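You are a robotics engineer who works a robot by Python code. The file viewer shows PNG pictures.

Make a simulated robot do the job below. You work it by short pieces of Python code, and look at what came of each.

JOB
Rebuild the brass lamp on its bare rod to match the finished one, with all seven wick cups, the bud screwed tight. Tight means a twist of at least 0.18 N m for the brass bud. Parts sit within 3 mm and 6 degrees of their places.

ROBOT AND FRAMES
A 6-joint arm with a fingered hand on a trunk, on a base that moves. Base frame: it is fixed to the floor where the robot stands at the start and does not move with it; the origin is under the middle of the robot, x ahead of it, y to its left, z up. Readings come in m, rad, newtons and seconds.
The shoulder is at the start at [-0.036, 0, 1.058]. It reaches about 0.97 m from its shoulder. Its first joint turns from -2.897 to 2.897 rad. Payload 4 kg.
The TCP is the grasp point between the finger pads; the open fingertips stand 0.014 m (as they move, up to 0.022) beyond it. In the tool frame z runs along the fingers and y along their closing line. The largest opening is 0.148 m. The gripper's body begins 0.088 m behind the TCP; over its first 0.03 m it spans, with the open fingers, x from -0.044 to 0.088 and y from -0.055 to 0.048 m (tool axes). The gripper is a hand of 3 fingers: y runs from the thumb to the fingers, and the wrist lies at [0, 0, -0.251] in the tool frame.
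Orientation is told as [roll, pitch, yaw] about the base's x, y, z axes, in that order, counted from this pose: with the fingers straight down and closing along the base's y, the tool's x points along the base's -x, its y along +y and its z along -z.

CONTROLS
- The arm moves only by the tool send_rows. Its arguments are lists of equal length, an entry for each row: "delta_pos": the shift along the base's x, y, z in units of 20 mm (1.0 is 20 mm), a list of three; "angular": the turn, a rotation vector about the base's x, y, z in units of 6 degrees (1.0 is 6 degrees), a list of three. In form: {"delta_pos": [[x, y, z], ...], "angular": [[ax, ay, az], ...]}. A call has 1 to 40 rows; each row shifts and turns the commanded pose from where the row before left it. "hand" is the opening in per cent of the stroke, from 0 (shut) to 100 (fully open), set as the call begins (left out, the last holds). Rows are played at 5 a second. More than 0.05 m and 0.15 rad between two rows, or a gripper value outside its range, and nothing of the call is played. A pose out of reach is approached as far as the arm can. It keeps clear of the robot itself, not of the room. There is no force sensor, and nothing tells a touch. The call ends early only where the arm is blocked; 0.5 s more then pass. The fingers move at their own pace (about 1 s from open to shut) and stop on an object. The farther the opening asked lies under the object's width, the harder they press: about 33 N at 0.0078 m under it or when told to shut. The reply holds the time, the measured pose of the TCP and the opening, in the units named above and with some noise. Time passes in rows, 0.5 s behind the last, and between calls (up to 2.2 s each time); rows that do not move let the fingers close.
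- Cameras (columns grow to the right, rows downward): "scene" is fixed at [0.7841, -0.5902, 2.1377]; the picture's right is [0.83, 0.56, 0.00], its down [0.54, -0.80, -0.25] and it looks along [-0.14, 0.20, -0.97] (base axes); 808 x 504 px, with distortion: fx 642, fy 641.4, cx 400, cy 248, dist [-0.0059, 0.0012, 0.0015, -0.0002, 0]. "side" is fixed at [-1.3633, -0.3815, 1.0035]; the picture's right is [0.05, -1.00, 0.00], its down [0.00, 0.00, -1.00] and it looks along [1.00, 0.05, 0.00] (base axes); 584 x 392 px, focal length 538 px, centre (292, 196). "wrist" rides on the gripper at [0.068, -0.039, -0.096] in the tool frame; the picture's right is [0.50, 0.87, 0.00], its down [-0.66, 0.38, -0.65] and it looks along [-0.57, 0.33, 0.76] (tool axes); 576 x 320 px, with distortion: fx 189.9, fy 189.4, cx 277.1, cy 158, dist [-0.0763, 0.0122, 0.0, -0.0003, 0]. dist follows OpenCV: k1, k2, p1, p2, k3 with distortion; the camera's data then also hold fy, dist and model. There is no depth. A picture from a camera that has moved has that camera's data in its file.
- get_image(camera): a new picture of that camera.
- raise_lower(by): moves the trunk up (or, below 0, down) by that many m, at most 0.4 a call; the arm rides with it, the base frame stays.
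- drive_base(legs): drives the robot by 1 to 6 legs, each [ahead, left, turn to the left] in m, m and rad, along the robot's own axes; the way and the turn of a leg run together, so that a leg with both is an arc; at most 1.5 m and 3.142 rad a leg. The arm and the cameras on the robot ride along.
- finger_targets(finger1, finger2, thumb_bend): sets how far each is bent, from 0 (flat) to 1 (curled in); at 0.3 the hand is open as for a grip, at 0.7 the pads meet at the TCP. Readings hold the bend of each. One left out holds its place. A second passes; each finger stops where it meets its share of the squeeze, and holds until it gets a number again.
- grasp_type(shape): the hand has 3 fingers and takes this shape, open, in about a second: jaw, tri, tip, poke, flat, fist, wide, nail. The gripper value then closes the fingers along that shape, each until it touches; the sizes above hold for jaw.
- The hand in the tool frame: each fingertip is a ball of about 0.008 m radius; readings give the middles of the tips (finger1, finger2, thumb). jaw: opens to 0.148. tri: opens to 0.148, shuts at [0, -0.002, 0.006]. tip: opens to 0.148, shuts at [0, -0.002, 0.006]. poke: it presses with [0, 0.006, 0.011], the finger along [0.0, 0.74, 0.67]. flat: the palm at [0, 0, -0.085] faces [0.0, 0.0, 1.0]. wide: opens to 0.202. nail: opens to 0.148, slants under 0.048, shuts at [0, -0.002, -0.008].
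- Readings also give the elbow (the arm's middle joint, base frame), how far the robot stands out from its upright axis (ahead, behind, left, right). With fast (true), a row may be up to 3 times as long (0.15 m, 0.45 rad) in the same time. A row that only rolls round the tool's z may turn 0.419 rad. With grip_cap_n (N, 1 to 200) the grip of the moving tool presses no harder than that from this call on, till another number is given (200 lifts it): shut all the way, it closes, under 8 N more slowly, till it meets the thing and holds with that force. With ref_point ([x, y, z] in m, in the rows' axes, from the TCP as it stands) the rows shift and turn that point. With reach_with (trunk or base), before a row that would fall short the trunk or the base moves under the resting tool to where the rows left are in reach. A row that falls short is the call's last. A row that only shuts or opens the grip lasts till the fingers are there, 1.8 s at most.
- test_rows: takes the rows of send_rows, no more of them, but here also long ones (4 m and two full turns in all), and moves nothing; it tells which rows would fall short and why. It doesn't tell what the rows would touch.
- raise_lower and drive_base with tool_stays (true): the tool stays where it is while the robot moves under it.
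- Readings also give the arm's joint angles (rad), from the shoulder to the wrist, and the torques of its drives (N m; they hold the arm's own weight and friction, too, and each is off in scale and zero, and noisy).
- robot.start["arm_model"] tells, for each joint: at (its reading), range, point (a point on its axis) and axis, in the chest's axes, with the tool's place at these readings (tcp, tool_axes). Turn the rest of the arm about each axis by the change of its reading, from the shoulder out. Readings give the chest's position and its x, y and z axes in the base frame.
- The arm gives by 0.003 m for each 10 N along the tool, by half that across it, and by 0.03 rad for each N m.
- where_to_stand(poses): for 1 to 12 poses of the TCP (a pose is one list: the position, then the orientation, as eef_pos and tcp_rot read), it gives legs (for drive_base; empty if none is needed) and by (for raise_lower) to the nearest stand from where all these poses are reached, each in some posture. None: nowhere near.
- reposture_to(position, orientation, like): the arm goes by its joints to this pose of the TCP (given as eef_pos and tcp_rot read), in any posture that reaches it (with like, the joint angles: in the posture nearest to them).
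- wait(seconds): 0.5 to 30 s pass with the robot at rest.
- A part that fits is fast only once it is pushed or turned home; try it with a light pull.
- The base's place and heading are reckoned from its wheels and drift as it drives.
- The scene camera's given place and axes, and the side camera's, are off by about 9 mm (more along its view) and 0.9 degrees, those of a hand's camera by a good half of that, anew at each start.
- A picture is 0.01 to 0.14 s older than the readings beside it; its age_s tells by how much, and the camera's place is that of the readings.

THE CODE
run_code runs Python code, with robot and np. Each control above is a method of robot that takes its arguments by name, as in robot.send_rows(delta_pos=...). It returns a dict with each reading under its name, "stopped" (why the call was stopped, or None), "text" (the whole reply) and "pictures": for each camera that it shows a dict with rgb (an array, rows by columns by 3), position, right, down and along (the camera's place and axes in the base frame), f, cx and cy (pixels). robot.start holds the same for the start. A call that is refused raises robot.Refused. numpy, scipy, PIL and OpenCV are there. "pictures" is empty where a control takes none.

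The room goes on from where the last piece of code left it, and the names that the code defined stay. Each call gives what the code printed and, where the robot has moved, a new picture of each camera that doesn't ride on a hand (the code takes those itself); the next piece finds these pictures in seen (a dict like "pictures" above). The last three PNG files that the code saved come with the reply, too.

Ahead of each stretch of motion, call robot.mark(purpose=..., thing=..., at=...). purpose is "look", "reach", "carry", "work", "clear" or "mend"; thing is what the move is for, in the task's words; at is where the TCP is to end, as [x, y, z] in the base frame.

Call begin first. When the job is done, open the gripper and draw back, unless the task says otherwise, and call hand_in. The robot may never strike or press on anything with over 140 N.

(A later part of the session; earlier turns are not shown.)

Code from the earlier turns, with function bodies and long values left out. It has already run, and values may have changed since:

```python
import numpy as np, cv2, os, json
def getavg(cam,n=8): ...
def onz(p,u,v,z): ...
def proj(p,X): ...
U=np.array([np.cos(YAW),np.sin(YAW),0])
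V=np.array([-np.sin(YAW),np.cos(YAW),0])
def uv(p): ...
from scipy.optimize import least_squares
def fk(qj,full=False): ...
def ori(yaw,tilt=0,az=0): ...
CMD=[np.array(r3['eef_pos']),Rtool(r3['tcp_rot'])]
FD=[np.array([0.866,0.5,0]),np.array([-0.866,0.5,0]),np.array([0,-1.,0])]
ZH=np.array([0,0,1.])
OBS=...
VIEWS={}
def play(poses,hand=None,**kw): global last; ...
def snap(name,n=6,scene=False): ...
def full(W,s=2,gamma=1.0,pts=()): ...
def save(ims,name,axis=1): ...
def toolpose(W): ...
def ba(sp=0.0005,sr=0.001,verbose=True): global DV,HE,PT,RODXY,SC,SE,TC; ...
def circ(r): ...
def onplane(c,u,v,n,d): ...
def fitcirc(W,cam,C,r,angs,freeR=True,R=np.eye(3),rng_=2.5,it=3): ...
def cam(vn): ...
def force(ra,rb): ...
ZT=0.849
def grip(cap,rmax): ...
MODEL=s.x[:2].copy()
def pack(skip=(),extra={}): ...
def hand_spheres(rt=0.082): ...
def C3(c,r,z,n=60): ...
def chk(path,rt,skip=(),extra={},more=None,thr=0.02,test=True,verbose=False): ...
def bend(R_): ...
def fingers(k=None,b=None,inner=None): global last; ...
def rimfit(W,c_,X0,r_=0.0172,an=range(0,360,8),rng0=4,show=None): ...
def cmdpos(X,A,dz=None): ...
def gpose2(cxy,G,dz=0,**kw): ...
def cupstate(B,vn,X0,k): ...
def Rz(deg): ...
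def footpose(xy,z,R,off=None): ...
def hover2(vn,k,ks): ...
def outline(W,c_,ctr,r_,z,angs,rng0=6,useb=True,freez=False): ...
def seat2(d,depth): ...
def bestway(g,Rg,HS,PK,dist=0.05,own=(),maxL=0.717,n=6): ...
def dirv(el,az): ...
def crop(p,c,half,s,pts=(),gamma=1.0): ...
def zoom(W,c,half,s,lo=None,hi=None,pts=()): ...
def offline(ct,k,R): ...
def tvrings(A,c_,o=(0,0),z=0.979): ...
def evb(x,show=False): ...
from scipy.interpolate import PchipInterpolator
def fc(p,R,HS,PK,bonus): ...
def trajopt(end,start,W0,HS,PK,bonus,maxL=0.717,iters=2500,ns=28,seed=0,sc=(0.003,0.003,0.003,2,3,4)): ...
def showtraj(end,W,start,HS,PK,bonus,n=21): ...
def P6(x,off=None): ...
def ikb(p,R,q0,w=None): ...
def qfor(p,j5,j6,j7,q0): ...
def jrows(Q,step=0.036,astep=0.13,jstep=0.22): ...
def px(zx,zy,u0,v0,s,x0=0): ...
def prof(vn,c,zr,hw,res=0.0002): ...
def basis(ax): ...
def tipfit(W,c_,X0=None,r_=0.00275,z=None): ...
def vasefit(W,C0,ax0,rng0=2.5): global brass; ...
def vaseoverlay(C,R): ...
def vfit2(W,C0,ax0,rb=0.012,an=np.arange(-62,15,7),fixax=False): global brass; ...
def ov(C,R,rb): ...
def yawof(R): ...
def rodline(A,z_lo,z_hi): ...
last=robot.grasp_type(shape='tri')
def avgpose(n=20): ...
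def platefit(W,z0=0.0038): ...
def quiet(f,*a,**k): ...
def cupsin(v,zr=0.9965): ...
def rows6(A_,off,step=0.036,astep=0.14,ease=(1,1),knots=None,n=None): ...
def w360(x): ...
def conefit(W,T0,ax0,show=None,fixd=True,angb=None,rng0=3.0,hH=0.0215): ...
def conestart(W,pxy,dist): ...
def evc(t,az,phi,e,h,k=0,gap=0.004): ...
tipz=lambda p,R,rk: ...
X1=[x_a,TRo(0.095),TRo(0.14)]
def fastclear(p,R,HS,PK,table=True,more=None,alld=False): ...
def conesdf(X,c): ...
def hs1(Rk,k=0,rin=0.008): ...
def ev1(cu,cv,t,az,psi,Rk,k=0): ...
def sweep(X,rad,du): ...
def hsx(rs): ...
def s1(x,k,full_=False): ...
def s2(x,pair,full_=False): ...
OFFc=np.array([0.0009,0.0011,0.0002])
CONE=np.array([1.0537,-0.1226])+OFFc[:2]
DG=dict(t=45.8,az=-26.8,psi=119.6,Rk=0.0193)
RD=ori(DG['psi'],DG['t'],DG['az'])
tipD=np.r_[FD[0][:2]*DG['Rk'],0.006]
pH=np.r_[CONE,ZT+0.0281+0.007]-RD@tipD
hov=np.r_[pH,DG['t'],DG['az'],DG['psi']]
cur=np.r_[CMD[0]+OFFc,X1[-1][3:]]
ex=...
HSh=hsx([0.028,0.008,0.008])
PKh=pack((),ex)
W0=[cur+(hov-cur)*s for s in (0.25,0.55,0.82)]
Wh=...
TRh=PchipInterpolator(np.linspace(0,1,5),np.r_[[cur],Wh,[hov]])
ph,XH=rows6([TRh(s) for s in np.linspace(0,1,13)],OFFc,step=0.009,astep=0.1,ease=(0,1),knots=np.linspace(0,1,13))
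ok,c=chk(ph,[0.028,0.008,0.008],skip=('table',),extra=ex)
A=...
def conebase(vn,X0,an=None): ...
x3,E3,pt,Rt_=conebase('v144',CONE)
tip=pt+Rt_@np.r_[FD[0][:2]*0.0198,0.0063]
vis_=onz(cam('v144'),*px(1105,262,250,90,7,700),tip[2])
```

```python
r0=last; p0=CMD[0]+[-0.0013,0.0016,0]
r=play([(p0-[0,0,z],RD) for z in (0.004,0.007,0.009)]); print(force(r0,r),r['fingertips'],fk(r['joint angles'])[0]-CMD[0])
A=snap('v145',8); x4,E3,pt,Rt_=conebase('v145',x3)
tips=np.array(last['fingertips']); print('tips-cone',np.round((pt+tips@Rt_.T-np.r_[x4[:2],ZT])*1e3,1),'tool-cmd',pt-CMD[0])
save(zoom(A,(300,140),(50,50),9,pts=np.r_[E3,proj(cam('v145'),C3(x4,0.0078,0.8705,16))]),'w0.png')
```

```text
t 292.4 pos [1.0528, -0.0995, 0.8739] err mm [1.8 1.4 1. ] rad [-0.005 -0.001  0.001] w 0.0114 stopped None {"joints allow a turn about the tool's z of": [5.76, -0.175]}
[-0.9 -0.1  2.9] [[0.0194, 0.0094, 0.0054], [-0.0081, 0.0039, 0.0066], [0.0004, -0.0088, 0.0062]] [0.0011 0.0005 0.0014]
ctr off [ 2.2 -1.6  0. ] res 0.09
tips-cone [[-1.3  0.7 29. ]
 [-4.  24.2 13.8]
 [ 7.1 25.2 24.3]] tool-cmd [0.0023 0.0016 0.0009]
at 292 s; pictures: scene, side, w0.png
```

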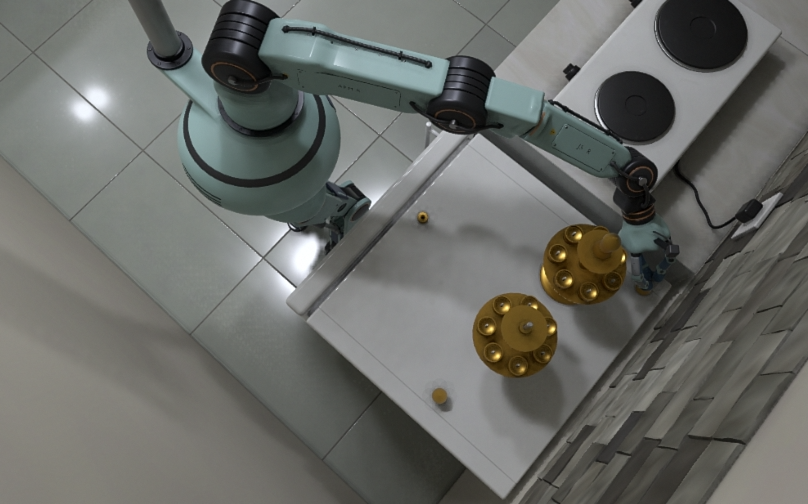

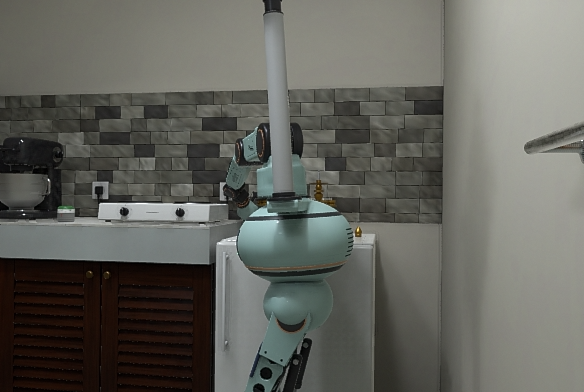

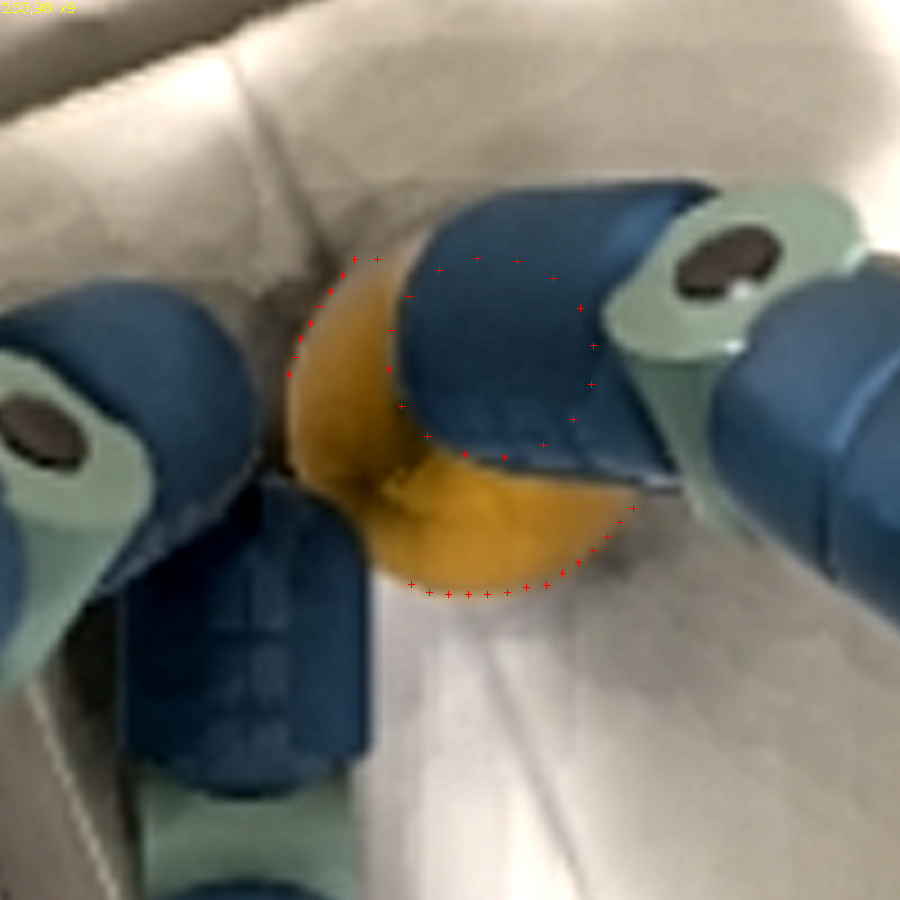

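```python
A=snap('v146',16); c_=cam('v146')
save([zoom(VIEWS['v144'],(302,138),(28,28),14,lo=10,hi=130),zoom(A,(302,135),(28,28),14,lo=10,hi=130)],'w0.png')
S=getavg('scene',10); save(zoom(S,(645,280),(30,30),14),'w.png')
for v in ('v144','v146'):
    W=VIEWS[v]; pt,Rt_=toolpose(W); x,E,_,_=conebase(v,x4 if v=='v146' else x3); Rb=basis(-ZH@Rt_)
    C_=(x-pt)@Rt_; P=np.array([onplane(TC,u,v_,Rb[:,2],Rb[:,2]@C_) for u,v_ in E]); Y=(P-C_)@Rb
    s=least_squares(lambda c:np.hypot(Y[:,0]-c[0],Y[:,1]-c[1])-c[2],[0,0,0.016]); print(v,np.round(s.x*1e3,2),np.round((x-(pt-W['cmd'][0]))*1e3,1))
```

```text
ctr off [-0.  0.  0.] res 0.05
v144 [ 0.19  0.06 16.13] [1052.8 -122.   851.2]
ctr off [ 0. -0.  0.] res 0.06
v146 [ 0.24  0.02 16.16] [1054.3 -123.4  850.1]
at 292 s; pictures: w0.png, w.png
```

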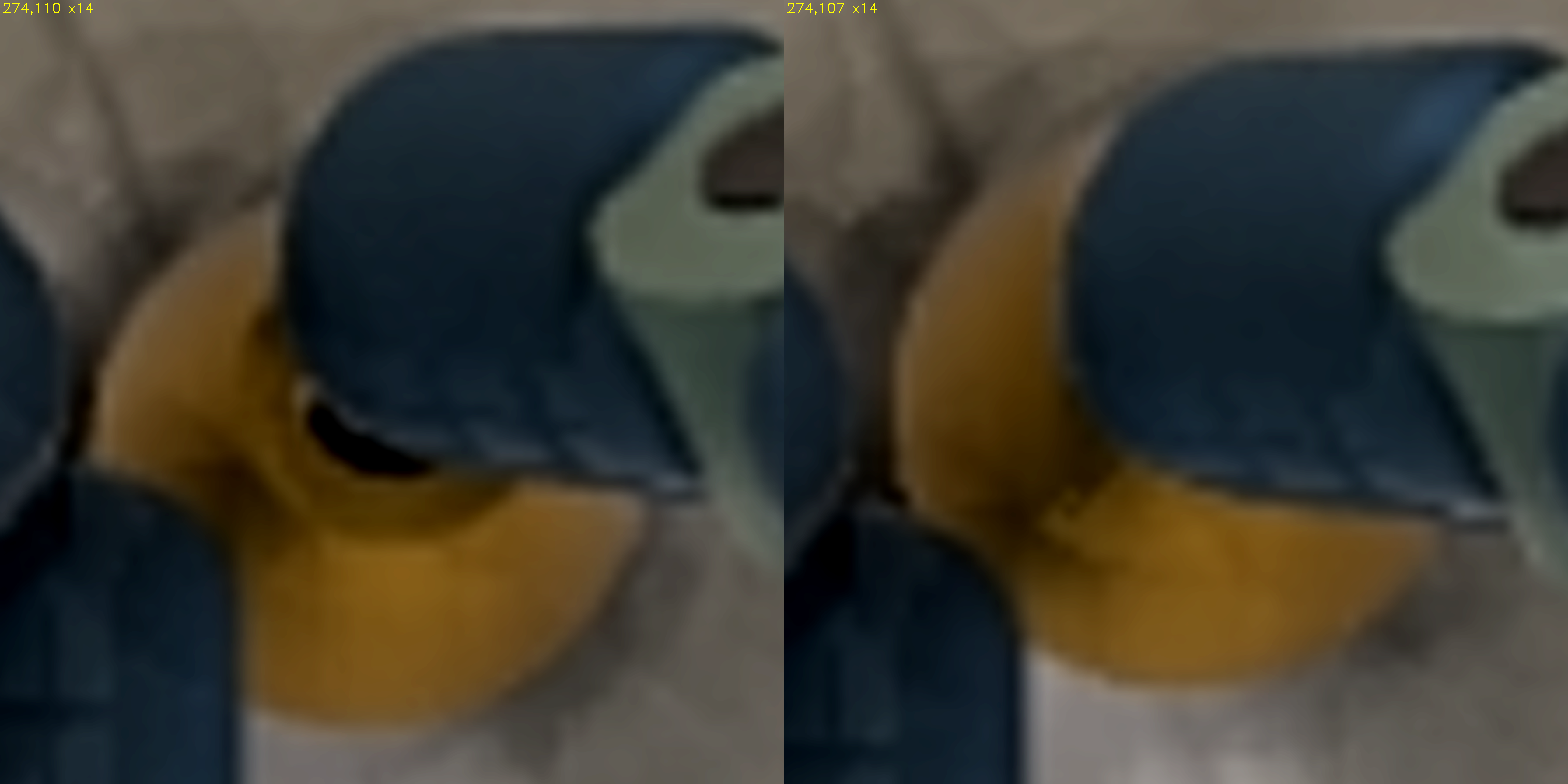

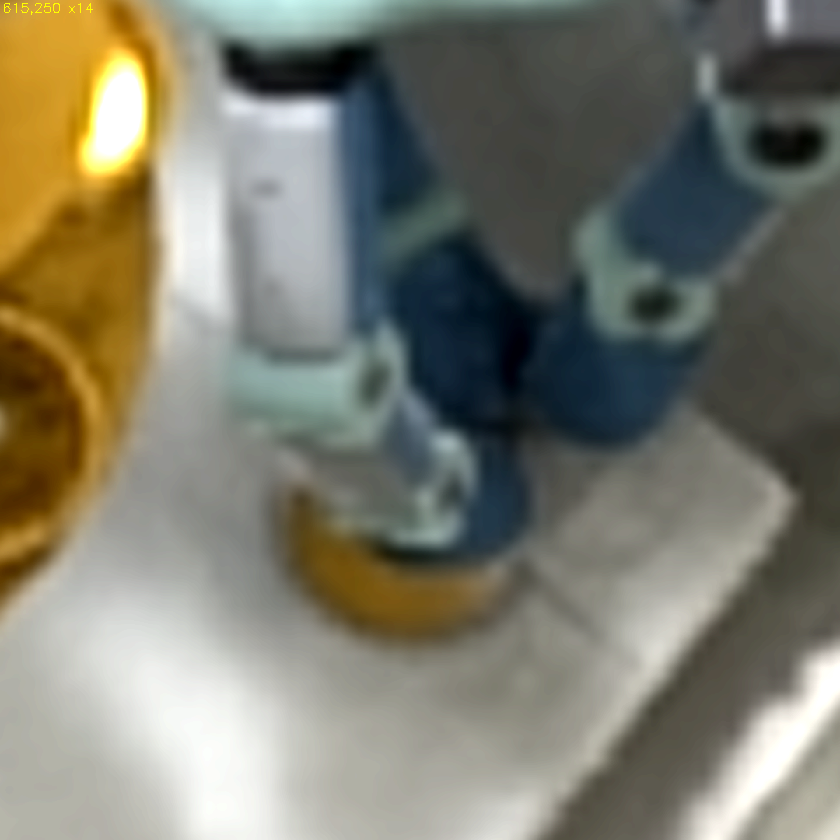

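```python
def relcone(vn):
    W=VIEWS[vn]; pt,Rt_=toolpose(W); X0=pt+Rt_@CREL; x,E,pt,Rt_=quiet(conebase,vn,X0); C_=(x-pt)@Rt_
    print(vn,'cone rel. hand (base axes)',np.round(RD@(C_-CREL)*1e3,1),'cone u,v',np.round(uv(x-(pt-W['cmd'][0])+OFFc)[:2],4)); return x,E
pt,Rt_=toolpose(VIEWS['v146']); CREL=(x4-pt)@Rt_
r0=last; p0=CMD[0].copy(); rpre=r0
dest=p0-U*0.275-V*0.022
robot.mark(purpose='carry',thing='cone',at=[float(x) for x in dest])
r=play([(p0-U*s,RD) for s in (0.002,0.006,0.010)]); print(force(r0,r),r['fingertips'],fk(r['joint angles'])[0]-CMD[0])
A=snap('v147',8); x5,E3=relcone('v147')
save([zoom(VIEWS['v146'],(302,138),(34,34),11),zoom(A,(302,138),(34,34),11,pts=E3)],'w0.png')
```

```text
t 293.5 pos [1.0413, -0.1005, 0.8756] err mm [ 0.2 -0.7  2.7] rad [-0.006 -0.005  0.009] w 0.0129 stopped None {"joints allow a turn about the tool's z of": [5.585, -0.349]}
[2.2 0.3 1.9] [[0.0172, 0.0126, 0.0022], [-0.0081, 0.0039, 0.0066], [0.0004, -0.0088, 0.0062]] [0.0004 0.0009 0.0024]
v147 cone rel. hand (base axes) [-0.6  4.3 -1.4] cone u,v [1.0513 0.0026]
at 294 s; pictures: scene, side, w0.png
```

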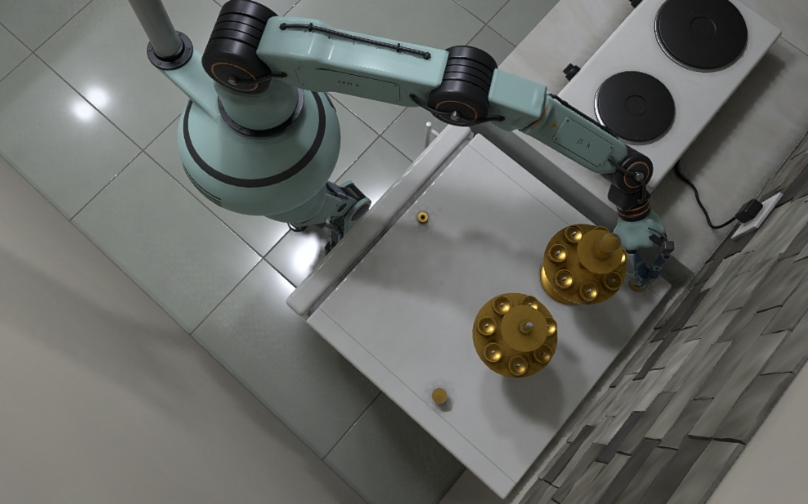

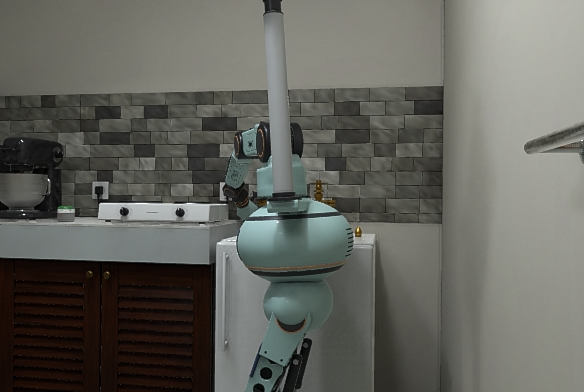

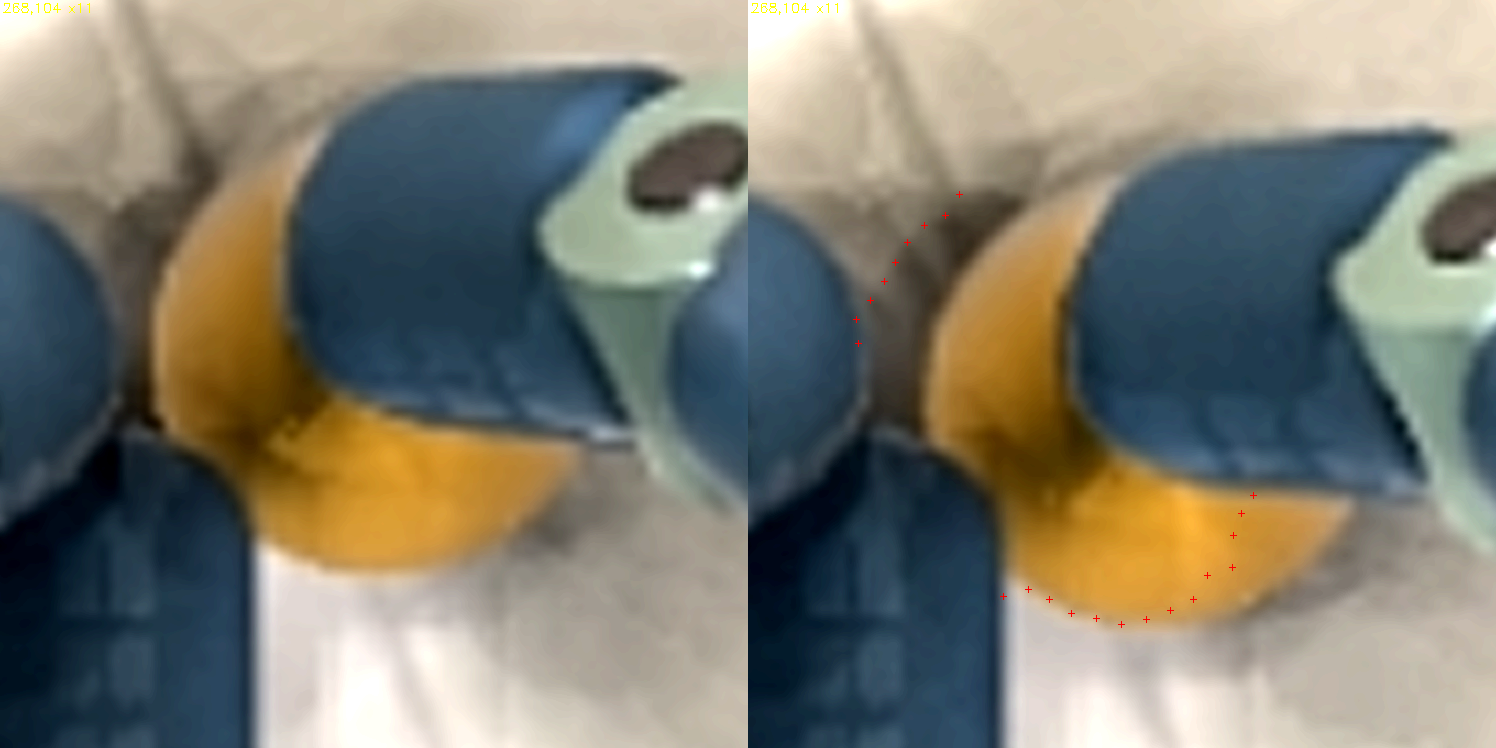

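```python
def conebase(vn,X0=None):
    W=VIEWS[vn]; c_=cam(vn); pt,Rt_=toolpose(W); a=W['avg'].astype(np.float32); m=((a[...,0]-a[...,2])/(a.sum(2)+30)>0.13)
    c2=proj(c_,np.r_[X0[:2],0.851])[0]; yy,xx=np.mgrid[:320,:576]; m&=np.hypot(xx-c2[0],yy-c2[1])<32
    ys,xs=np.nonzero(m); rpx=np.linalg.norm(proj(c_,np.r_[X0[:2],0.851]+0.016*np.r_[c_['right'][:2],0])[0]-c2)
    x0=onz(c_,xs.min()-1+rpx,ys.max()+0.7-rpx,0.851)
    an=np.arange(0,360,6.); P=proj(c_,[np.r_[x0[0]+0.016*np.cos(a),x0[1]+0.016*np.sin(a),0.851] for a in np.radians(an)]); c2=proj(c_,x0)[0]
    ia=np.degrees(np.arctan2(-(P-c2)[:,1],(P-c2)[:,0]))%360; an=an[((ia>115)&(ia<172))|((ia>255)&(ia<330))]
    x,E=outline(W,c_,x0,0.016,0.851,list(an),rng0=2,useb=False); return x,E,pt,Rt_
def relcone(vn):
    W=VIEWS[vn]; pt,Rt_=toolpose(W); X0=pt+Rt_@CREL; x,E,pt,Rt_=conebase(vn,X0); C_=(x-pt)@Rt_; tp=pt+Rt_@np.array(W['read']['fingertips'][0])-np.r_[x[:2],ZT]
    print(vn,'cone rel. hand',np.round(RD@(C_-CREL)*1e3,1),'cone u,v',np.round(uv(x)[:2],4),'tip-cone',np.round(tp*1e3,1),'tool-cmd',np.round((pt-W['cmd'][0])*1e3,1),W['read']['bend'],W['read']['joint torques']); return x,E
relcone('v146'); x5,E3=relcone('v147')
save(zoom(A,(302,138),(34,34),11,pts=E3),'w0.png')
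print(VIEWS['v144']['read']['joint torques'])
```

```text
ctr off [-0.5 -0.6  0. ] res 0.08
v146 cone rel. hand [ 0.  0. -0.] cone u,v [ 1.0637 -0.0008] tip-cone [-1.4  0.7 29. ] tool-cmd [2.3 1.6 0.9] [0.63, 0.69, 0.7] [1.72, -27.28, 0.6, -6.52, -0.1, -0.24, 0.21]
ctr off [-0.  -0.4  0. ] res 0.11
v147 cone rel. hand [-3.9  0.2 -1.5] cone u,v [ 1.0478 -0.0007] tip-cone [-2.4  1.5 30.1] tool-cmd [0.4 2.3 2.3] [0.63, 0.69, 0.7] [1.47, -24.76, 0.65, -5.44, 0.33, 0.17, 0.26]
[1.97, -29.6, 0.64, -7.46, -0.32, -0.2, 0.22]
at 294 s; pictures: w0.png
```

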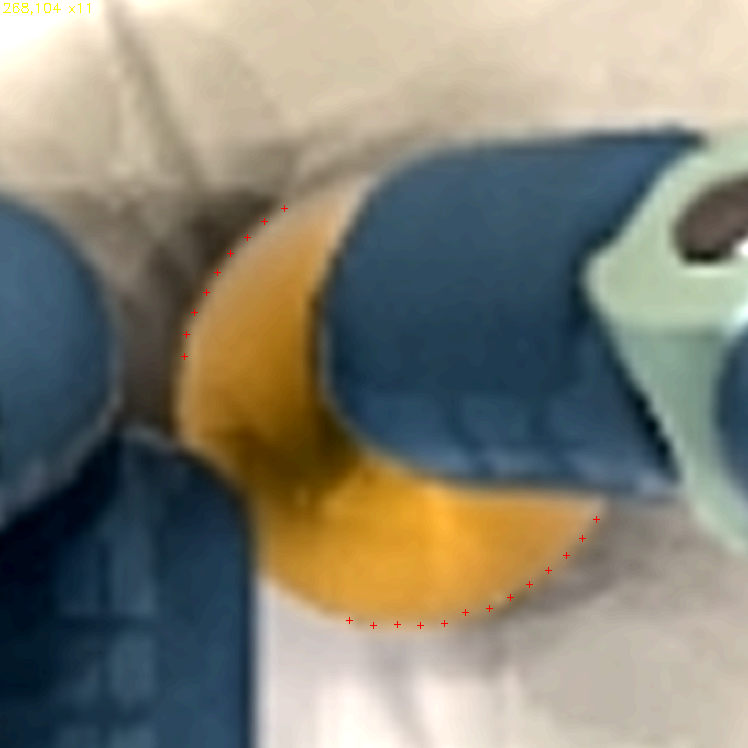

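```python
OFF=np.array([0.0012,0.0017,0.0012]); p1=CMD[0].copy()
path=[(p1-U*s+[0,0,z],RD) for s,z in ((0.004,0.0008),(0.012,0.0015),(0.022,0.0015),(0.032,0.0015),(0.042,0.0015),(0.048,0.0015))]
ok,c=chk(path,[0.021,0.008,0.008],skip=('table',),verbose=True)
if ok and c>0.004:
    r0=last; r=play(path); print(r['fingertips'],fk(r['joint angles'])[0]-CMD[0])
    A=snap('v148',8); x5,E3=relcone('v148')
    save(full(A,2,0.8,pts=np.r_[E3,proj(cam('v148'),C3(MODEL,0.059,0.853,80))]),'w0.png')
```

```text
0 [ 1.037 -0.099  0.874] [ 1.06  1.35  0.74 -0.93  0.64 -2.63] table 0.0031
1 [ 1.029 -0.098  0.874] [ 1.06  1.32  0.81 -0.97  0.62 -2.58] table 0.0038
2 [ 1.019 -0.097  0.874] [ 1.05  1.28  0.89 -1.02  0.6  -2.51] table 0.0038
3 [ 1.009 -0.096  0.874] [ 1.04  1.25  0.96 -1.07  0.59 -2.44] table 0.0038
4 [ 0.999 -0.095  0.874] [ 1.03  1.22  1.02 -1.12  0.58 -2.38] table 0.0038
5 [ 0.993 -0.094  0.874] [ 1.03  1.21  1.06 -1.14  0.57 -2.35] table 0.0038
rows 6 clear {'mtray': (6.4, 4), 'm2': (14.6, 5), 'counter': (6.1, 0)} L 0.7027 j7 [-2.63 -2.35] j6min 0.57 dq 0.08
every row is in reach
t 295.3 pos [0.9921, -0.0939, 0.8745] err mm [-1.3  0.4  0.1] rad [-0.004 -0.002  0.004] w 0.0127 stopped None {"joints allow a turn about the tool's z of": [5.236, -0.524]}
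[[0.0193, 0.0117, 0.0058], [-0.0081, 0.0039, 0.0066], [0.0004, -0.0088, 0.0062]] [-0.0004 -0.0013  0.0005]
ctr off [-0.  -0.5  0. ] res 0.12
v148 cone rel. hand [ 0.9 -0.9 -0.1] cone u,v [ 1.0052 -0.0027] tip-cone [-3.6  0.2 27.9] tool-cmd [ 0.9  0.7 -0.5] [0.62, 0.69, 0.7] [0.66, -26.61, 0.47, -5.35, -0.1, -0.25, 0.28]
at 296 s; pictures: scene, side, w0.png
```

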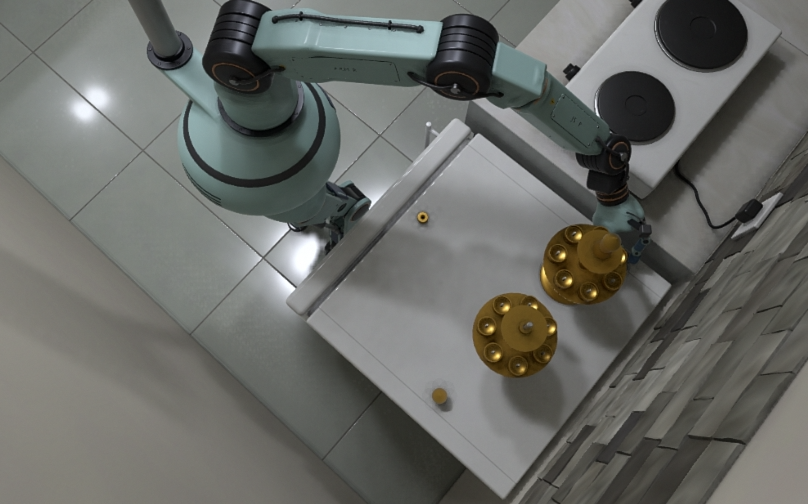

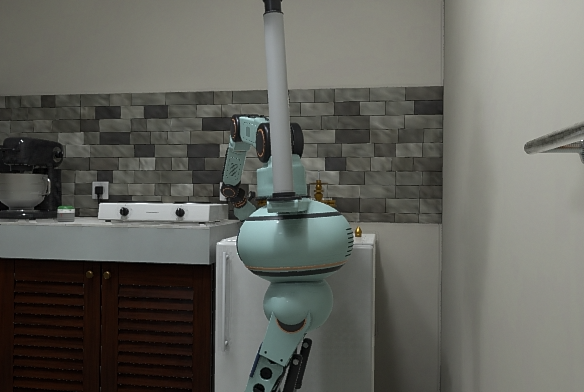

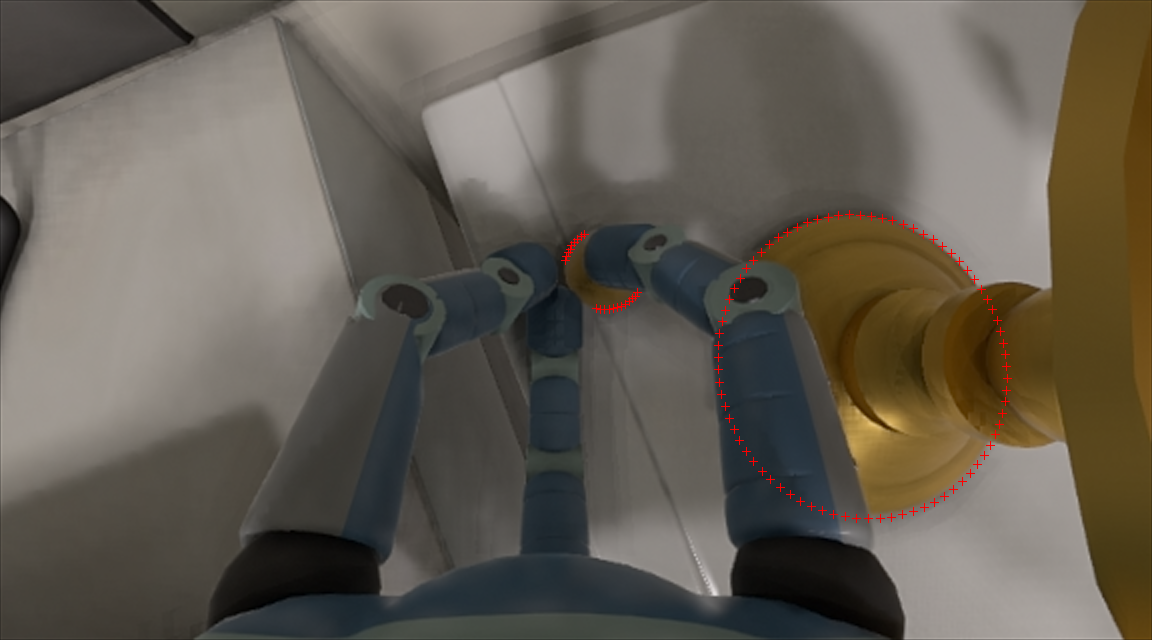

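```python
OFF=np.array([0.0008,0.0008,0.0]); p1=CMD[0].copy()
ss=np.array([0,0.03,0.075,0.115,0.16,0.215]); dv=np.array([0,0.0015,0.002,0.001,-0.008,-0.026]); f_=PchipInterpolator(ss,dv)
path=[(p1-U*s+V*float(f_(s))+[0,0,-0.0006],RD) for s in np.r_[0.006,np.arange(0.018,0.2,0.015),0.209,0.215]]
ok,c=chk(path,[0.022,0.008,0.008],skip=('table',),verbose=True)
print('cone-base gap',min(np.linalg.norm((p+x5-p1)[:2]-MODEL) for p,_ in path)-0.059-0.016)
if ok and c>0.004:
    r0=last; r=play(path); print(r['fingertips'],fk(r['joint angles'])[0]-CMD[0],r['joint angles'])
    A=snap('v149',8); x5,E3=relcone('v149')
    save(full(A,2,0.8,pts=np.r_[E3,proj(cam('v149'),C3(MODEL,0.059,0.853,80))]),'w0.png')
```

```text
0 [ 0.987 -0.093  0.874] [ 1.03  1.19  1.09 -1.17  0.57 -2.31] table 0.002
1 [ 0.976 -0.091  0.874] [ 1.02  1.17  1.15 -1.22  0.56 -2.24] table 0.002
2 [ 0.961 -0.089  0.874] [ 1.    1.13  1.23 -1.28  0.56 -2.16] table 0.002
3 [ 0.946 -0.087  0.874] [ 0.99  1.1   1.3  -1.34  0.55 -2.09] table 0.002
4 [ 0.931 -0.085  0.874] [ 0.98  1.08  1.36 -1.39  0.55 -2.01] table 0.002
5 [ 0.916 -0.083  0.874] [ 0.96  1.05  1.43 -1.44  0.56 -1.94] table 0.002
6 [ 0.901 -0.082  0.874] [ 0.95  1.03  1.49 -1.49  0.56 -1.87] table 0.002
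7 [ 0.886 -0.081  0.874] [ 0.94  1.    1.54 -1.53  0.57 -1.81] table 0.002
8 [ 0.871 -0.08   0.874] [ 0.92  0.98  1.6  -1.57  0.57 -1.74] table 0.002
9 [ 0.856 -0.081  0.874] [ 0.91  0.96  1.66 -1.62  0.58 -1.68] table 0.002
10 [ 0.841 -0.083  0.874] [ 0.9   0.94  1.72 -1.66  0.59 -1.61] table 0.002
11 [ 0.825 -0.085  0.874] [ 0.89  0.92  1.77 -1.71  0.6  -1.55] table 0.002
12 [ 0.81  -0.088  0.874] [ 0.88  0.9   1.83 -1.75  0.61 -1.49] table 0.002
13 [ 0.794 -0.091  0.874] [ 0.87  0.88  1.88 -1.79  0.62 -1.43] table 0.002
14 [ 0.783 -0.094  0.874] [ 0.86  0.87  1.92 -1.82  0.63 -1.38] table 0.002
15 [ 0.777 -0.096  0.874] [ 0.86  0.86  1.95 -1.84  0.63 -1.36] table 0.002
rows 16 clear {'mtray': (6.3, 0), 'mbase': (18.7, 5), 'm2': (14.3, 0), 'counter': (5.0, 5)} L 0.6594 j7 [-2.31 -1.36] j6min 0.55 dq 0.08
every row is in reach
cone-base gap 0.006159485156434677
t 299.2 pos [0.7778, -0.0953, 0.8744] err mm [1.  0.4 0.6] rad [-0.003 -0.003  0.005] w 0.0056 stopped None {"joints allow a turn about the tool's z of": [4.363, -1.571]}
[[0.0158, 0.0053, 0.0047], [-0.0081, 0.0039, 0.0066], [0.0004, -0.0088, 0.0062]] [ 0.0004 -0.0002  0.0003] [0.859, 0.859, 0.0, 1.948, -1.84, 0.635, -1.358]
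ctr off [ 1.3  1.2 -0. ] res 0.1
v149 cone rel. hand [ 5.3  2.7 -1.3] cone u,v [ 0.7944 -0.0238] tip-cone [-5.1  3.3 30.3] tool-cmd [1.1 1.4 1.3] [0.66, 0.69, 0.7] [0.95, -20.21, 0.46, -2.85, 0.19, 0.18, 0.24]
at 299 s; pictures: scene, side, w0.png
```

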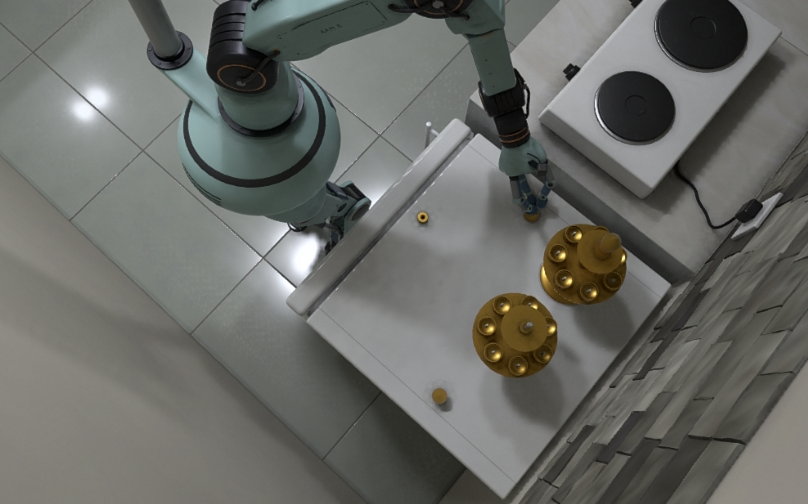

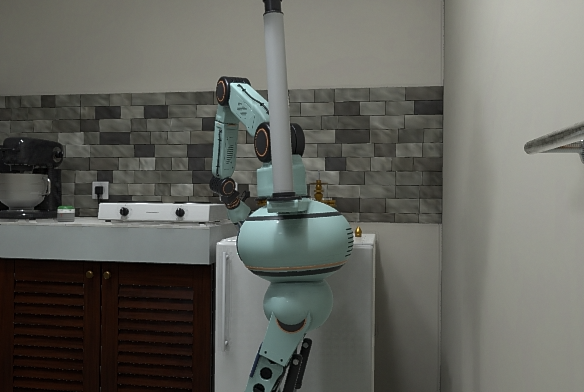

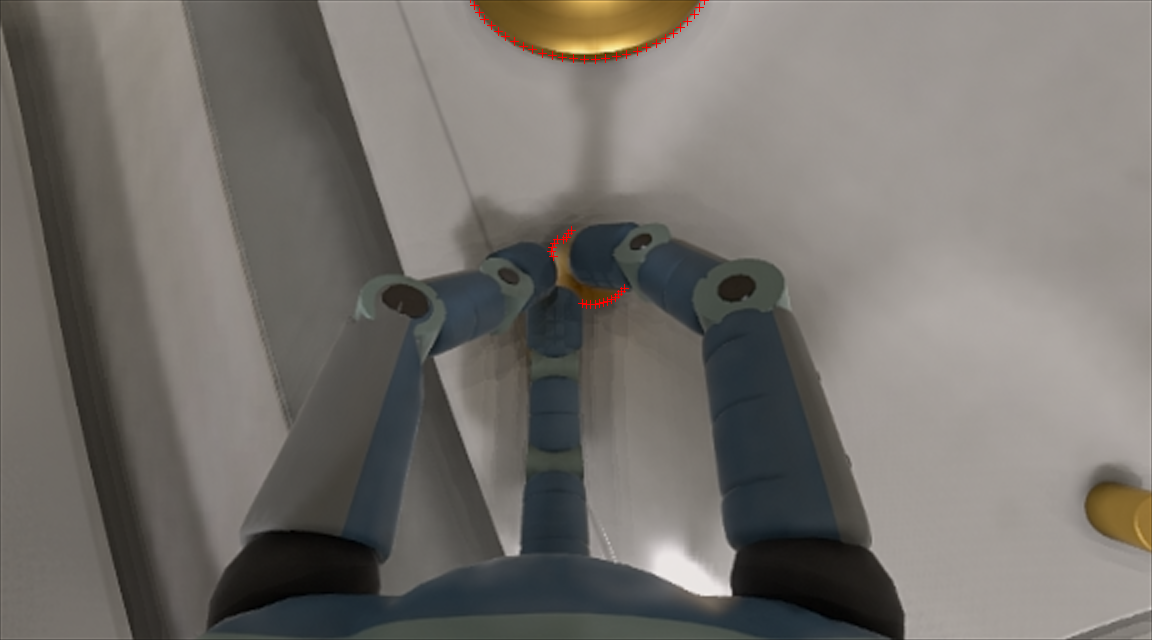

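```python
CONE=x5[:2].copy(); print(CONE)
OBS['cone']=(CONE.copy(),0.009,0.8485,0.8705); OBS['conew']=(CONE.copy(),0.016,0.8485,0.853); OBS['conem']=(CONE.copy(),0.012,0.8485,0.862)
OFF=np.array([0.001,0.0012,0.0]); cur=np.r_[CMD[0]+OFF,45.8,-26.8,119.6]; YC=22
A_=[cur,cur+[0,0,0.006,0,0,0],cur+[0,0,0.018,-2,0,-4],np.r_[CONE+[-0.004,0.006],0.9,22,-26.8,70],np.r_[CONE,0.893,0,-26.8,YC]]
path,X=rows6(A_[2:],OFF,step=0.02,astep=0.145,ease=(0,1)); path=[P6(A_[1],OFF),P6(A_[2],OFF)]+path
ok,c=chk(path,[0.02,0.008,0.008],skip=('table',),verbose=True)
print({k:round(float(v)*1e3,1) for k,v in fastclear(path[-1][0]+OFF,path[-1][1],hand_spheres(0.082),pack(()),alld=True)[0].items() if v<0.03})
```

```text
[ 0.7865 -0.114 ]
0 [ 0.777 -0.096  0.88 ] [ 0.86  0.84  1.95 -1.82  0.63 -1.37] cone 0.0034
1 [ 0.777 -0.096  0.892] [ 0.87  0.8   1.96 -1.76  0.58 -1.38] cone 0.0103
2 [ 0.778 -0.098  0.894] [ 0.9   0.78  1.94 -1.68  0.52 -1.37] cone 0.0107
3 [ 0.778 -0.101  0.896] [ 0.93  0.77  1.93 -1.57  0.46 -1.38] cone 0.0114
4 [ 0.779 -0.103  0.897] [ 0.95  0.75  1.91 -1.42  0.41 -1.43] cone 0.0122
5 [ 0.78  -0.105  0.899] [ 0.98  0.75  1.89 -1.24  0.37 -1.51] cone 0.0131
6 [ 0.78  -0.107  0.9  ] [ 1.    0.74  1.86 -1.02  0.35 -1.63] cone 0.0138
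7 [ 0.781 -0.108  0.9  ] [ 1.03  0.74  1.83 -0.79  0.35 -1.75] cone 0.0143
8 [ 0.782 -0.11   0.9  ] [ 1.05  0.75  1.79 -0.57  0.37 -1.86] cone 0.0146
9 [ 0.782 -0.111  0.9  ] [ 1.07  0.76  1.76 -0.39  0.41 -1.93] cone 0.0145
10 [ 0.783 -0.112  0.899] [ 1.09  0.77  1.72 -0.25  0.46 -1.96] cone 0.0142
11 [ 0.784 -0.113  0.898] [ 1.11  0.78  1.68 -0.13  0.52 -1.96] cone 0.0136
12 [ 0.784 -0.114  0.897] [ 1.13  0.8   1.64 -0.05  0.58 -1.94] cone 0.0126
13 [ 0.785 -0.115  0.896] [ 1.15  0.82  1.59  0.02  0.64 -1.89] cone 0.0112
14 [ 0.785 -0.115  0.894] [ 1.17  0.85  1.54  0.08  0.71 -1.83] cone 0.0094
15 [ 0.786 -0.115  0.893] [ 1.18  0.86  1.52  0.1   0.74 -1.8 ] cone 0.0085
rows 16 clear {'cone': (-1.1, 0), 'conew': (6.0, 0), 'conem': (3.1, 0)} L 0.5755 j7 [-1.96 -1.37] j6min 0.35 dq 0.23
every row is in reach
{'mtray': 25.2, 'counter': 14.4}
at 299 s; pictures: scene, side
```

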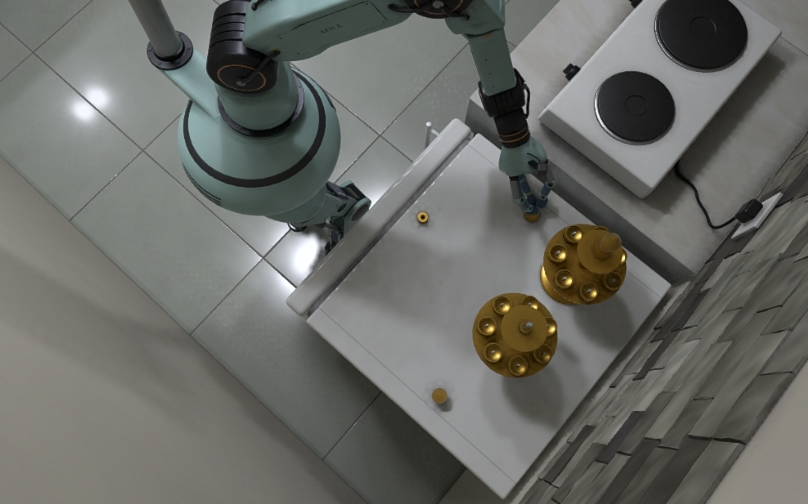

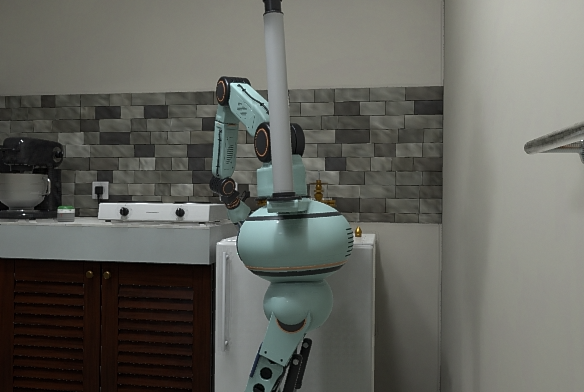

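```python
robot.mark(purpose='reach',thing='cone',at=[float(CONE[0]-OFF[0]),float(CONE[1]-OFF[1]),0.8485])
r=play(path); print(r['joint angles']); Rg=CMD[1].copy()
last=robot.grasp_type(shape='nail'); print(last['fingertips'])
A=snap('v150',8); c_=cam('v150'); pt,Rt_=toolpose(A)
x2,E2=outline(A,c_,CONE,0.0078,0.8705,range(0,360,10),rng0=4,useb=False); x2,E2=outline(A,c_,x2,0.0045,0.8705,range(0,360,12),rng0=1.5,useb=False)
x3,E3=outline(A,c_,x2,0.016,0.851,list(range(YC+210-90,YC+210+91,8)),rng0=3,useb=False); print(pt-CMD[0],(x2-pt)@Rt_,(x3-pt)@Rt_)
save(zoom(A,(277,118),(40,35),11,pts=np.r_[E2,E3]),'w0.png')
```

```text
t 302.9 pos [0.7876, -0.1148, 0.8936] err mm [2.1 0.4 0.6] rad [ 0.006  0.002 -0.002] w 0.006 stopped None {"joints allow a turn about the tool's z of": [4.712, -1.222]}
[1.178, 0.86, 0.0, 1.518, 0.105, 0.74, -1.801]
[[0.0681, 0.0387, 0.0075], [-0.0683, 0.0386, 0.0061], [-0.0001, -0.0782, 0.0074]]
ctr off [-0.5  0.1  0. ] res 0.07
ctr off [ 0.2 -0.2 -0. ] res 0.22
ctr off [-0.4 -0.1  0. ] res 0.05
[ 0.0014  0.0011 -0.    ] [0.0006 0.0001 0.0225] [0.0009 0.0001 0.042 ]
at 304 s; pictures: scene, side, w0.png
```

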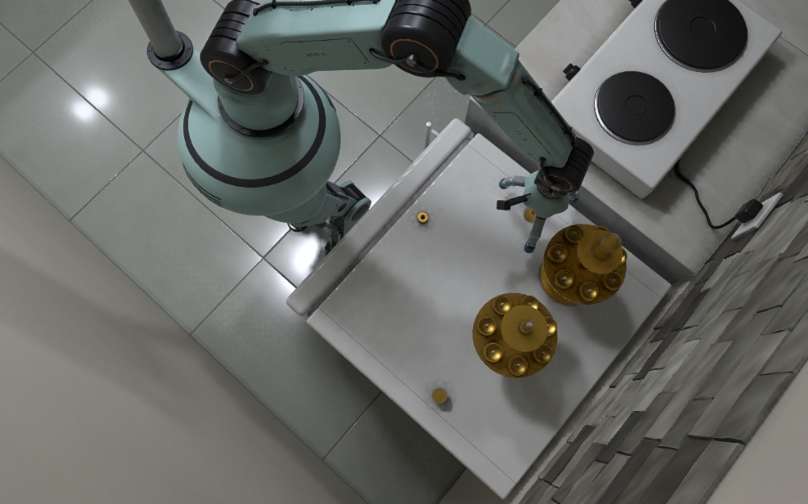

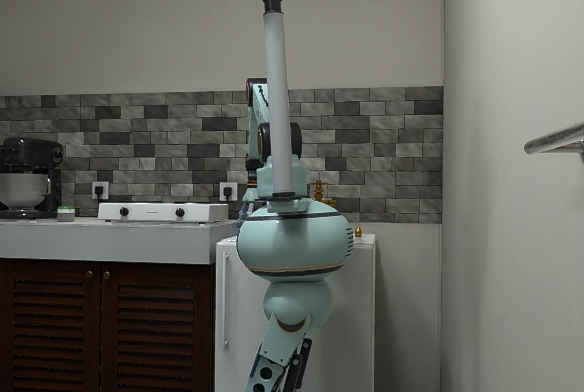

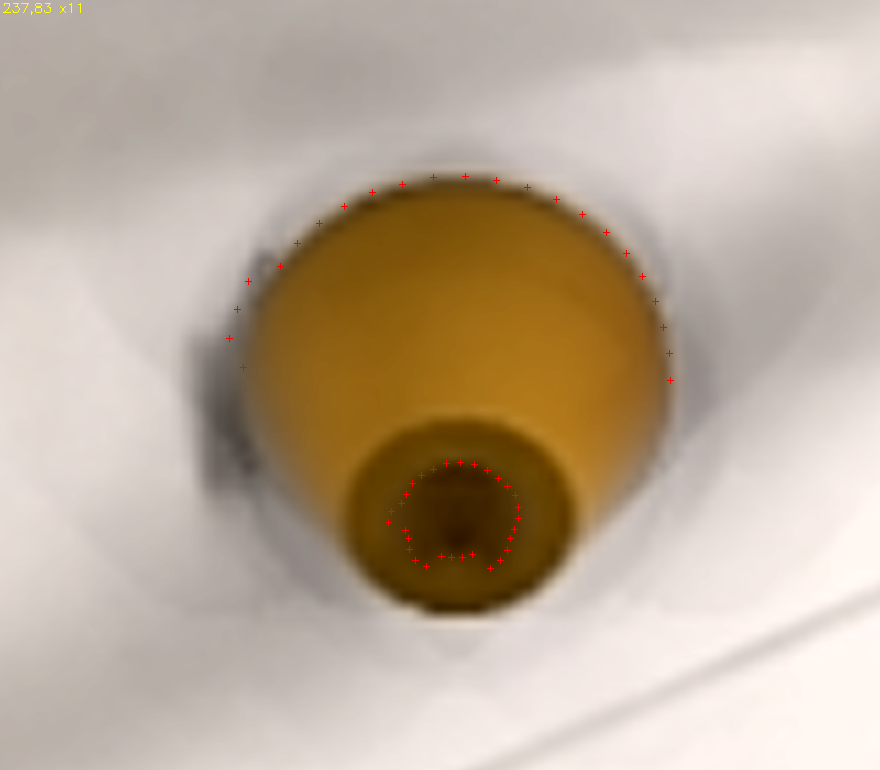

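```python
d=Rg@np.r_[np.array([0.0007,0.0001])-np.array([-0.0003,0.0001]),0]; p1=CMD[0]+d
r=play([(np.r_[p1[:2],z],Rg) for z in (0.891,0.888,0.885,0.882,0.879,0.876)],hand=29,grip_cap_n=200); c0,R_,z_=circ(r); print(c0,R_,z_)
if z_.max()<-0.005:
    r0=last; r=play([(np.r_[p1[:2],z],Rg) for z in (0.868,0.859,0.852,0.8485)]); print(force(r0,r),circ(r))
    A0=snap('v151',6)
    ok=grip(5,0.0245); print(ok)
    A=snap('v152',8); pt,Rt_=toolpose(A); print(pt-CMD[0])
    Ct,rt_,e,Et=fitcirc(A,TC,[0,0,pt[2]-0.8705],0.0078,list(range(0,360,10)),True); print(Ct,rt_,e)
    save([zoom(A0,(277,155),(50,50),7),zoom(A,(277,155),(50,50),7,pts=Et)],'w0.png')
```

```text
t 305.7 pos [0.7864, -0.1165, 0.8744] err mm [ 1.8 -0.9 -1.6] rad [0.006 0.002 0.   ] w 0.0537 stopped None {"joints allow a turn about the tool's z of": [4.712, -1.222]}
[ 0.0008 -0.0046] 0.03324477813667385 [-0.0081 -0.0075 -0.0005]
at 306 s; pictures: scene, side
```

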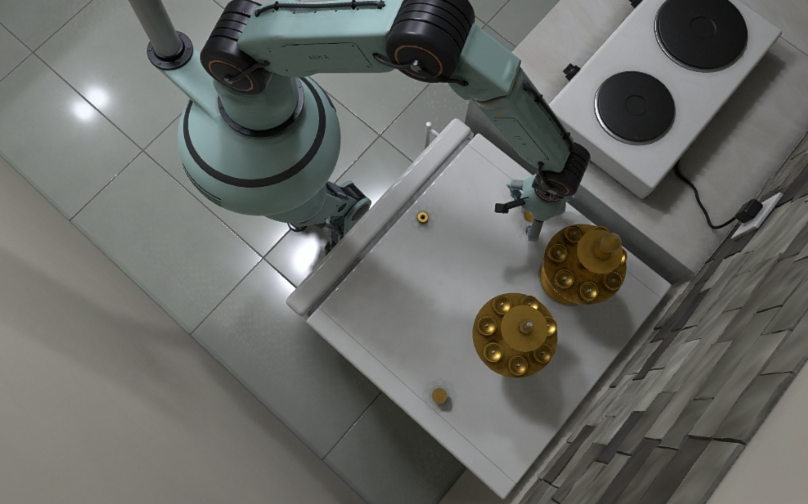

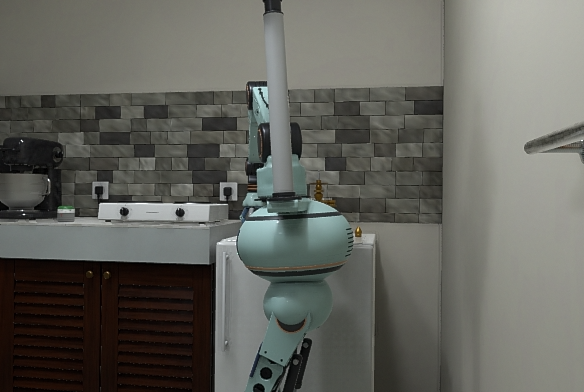

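```python
r0=last; r=play([(np.r_[p1[:2],z],Rg) for z in (0.873,0.867,0.859,0.852,0.8485)]); print(force(r0,r),circ(r))
A0=snap('v151',6)
if circ(r)[2].max()<-0.006 and np.linalg.norm(circ(r)[0])<0.002:
    ok=grip(5,0.0245); print(ok)
A=snap('v152',8); pt,Rt_=toolpose(A); print(pt-CMD[0])
Ct,rt_,e,Et=fitcirc(A,TC,[0,0,pt[2]-0.8705],0.0078,list(range(0,360,10)),True); print(Ct,rt_,e)
save([zoom(A0,(277,155),(50,50),7),zoom(A,(277,155),(50,50),7,pts=Et)],'w0.png')
```

```text
t 307.2 pos [0.7853, -0.1149, 0.8507] err mm [0.7 0.7 2.2] rad [ 0.004 -0.     0.   ] w 0.0425 stopped None {"joints allow a turn about the tool's z of": [4.712, -1.222]}
[0.7 0.5 3.1] (array([-0.    , -0.0004]), np.float64(0.028802217312512632), array([-0.0084, -0.008 , -0.008 ]))
t 307.9 pos [0.7851, -0.1151, 0.8502] err mm [0.5 0.5 1.7] rad [ 0.004 -0.     0.   ] w 0.0315 stopped None {"joints allow a turn about the tool's z of": [4.712, -1.222]}
grip [-0.0007 -0.0005] 0.022 [-0.0094 -0.0089 -0.0091]
True
[0.0019 0.0015 0.0009]
[-0.0004  0.0007 -0.0211] 0.007955936112298905 0.05402053357926509
at 308 s; pictures: scene, side, w0.png
```

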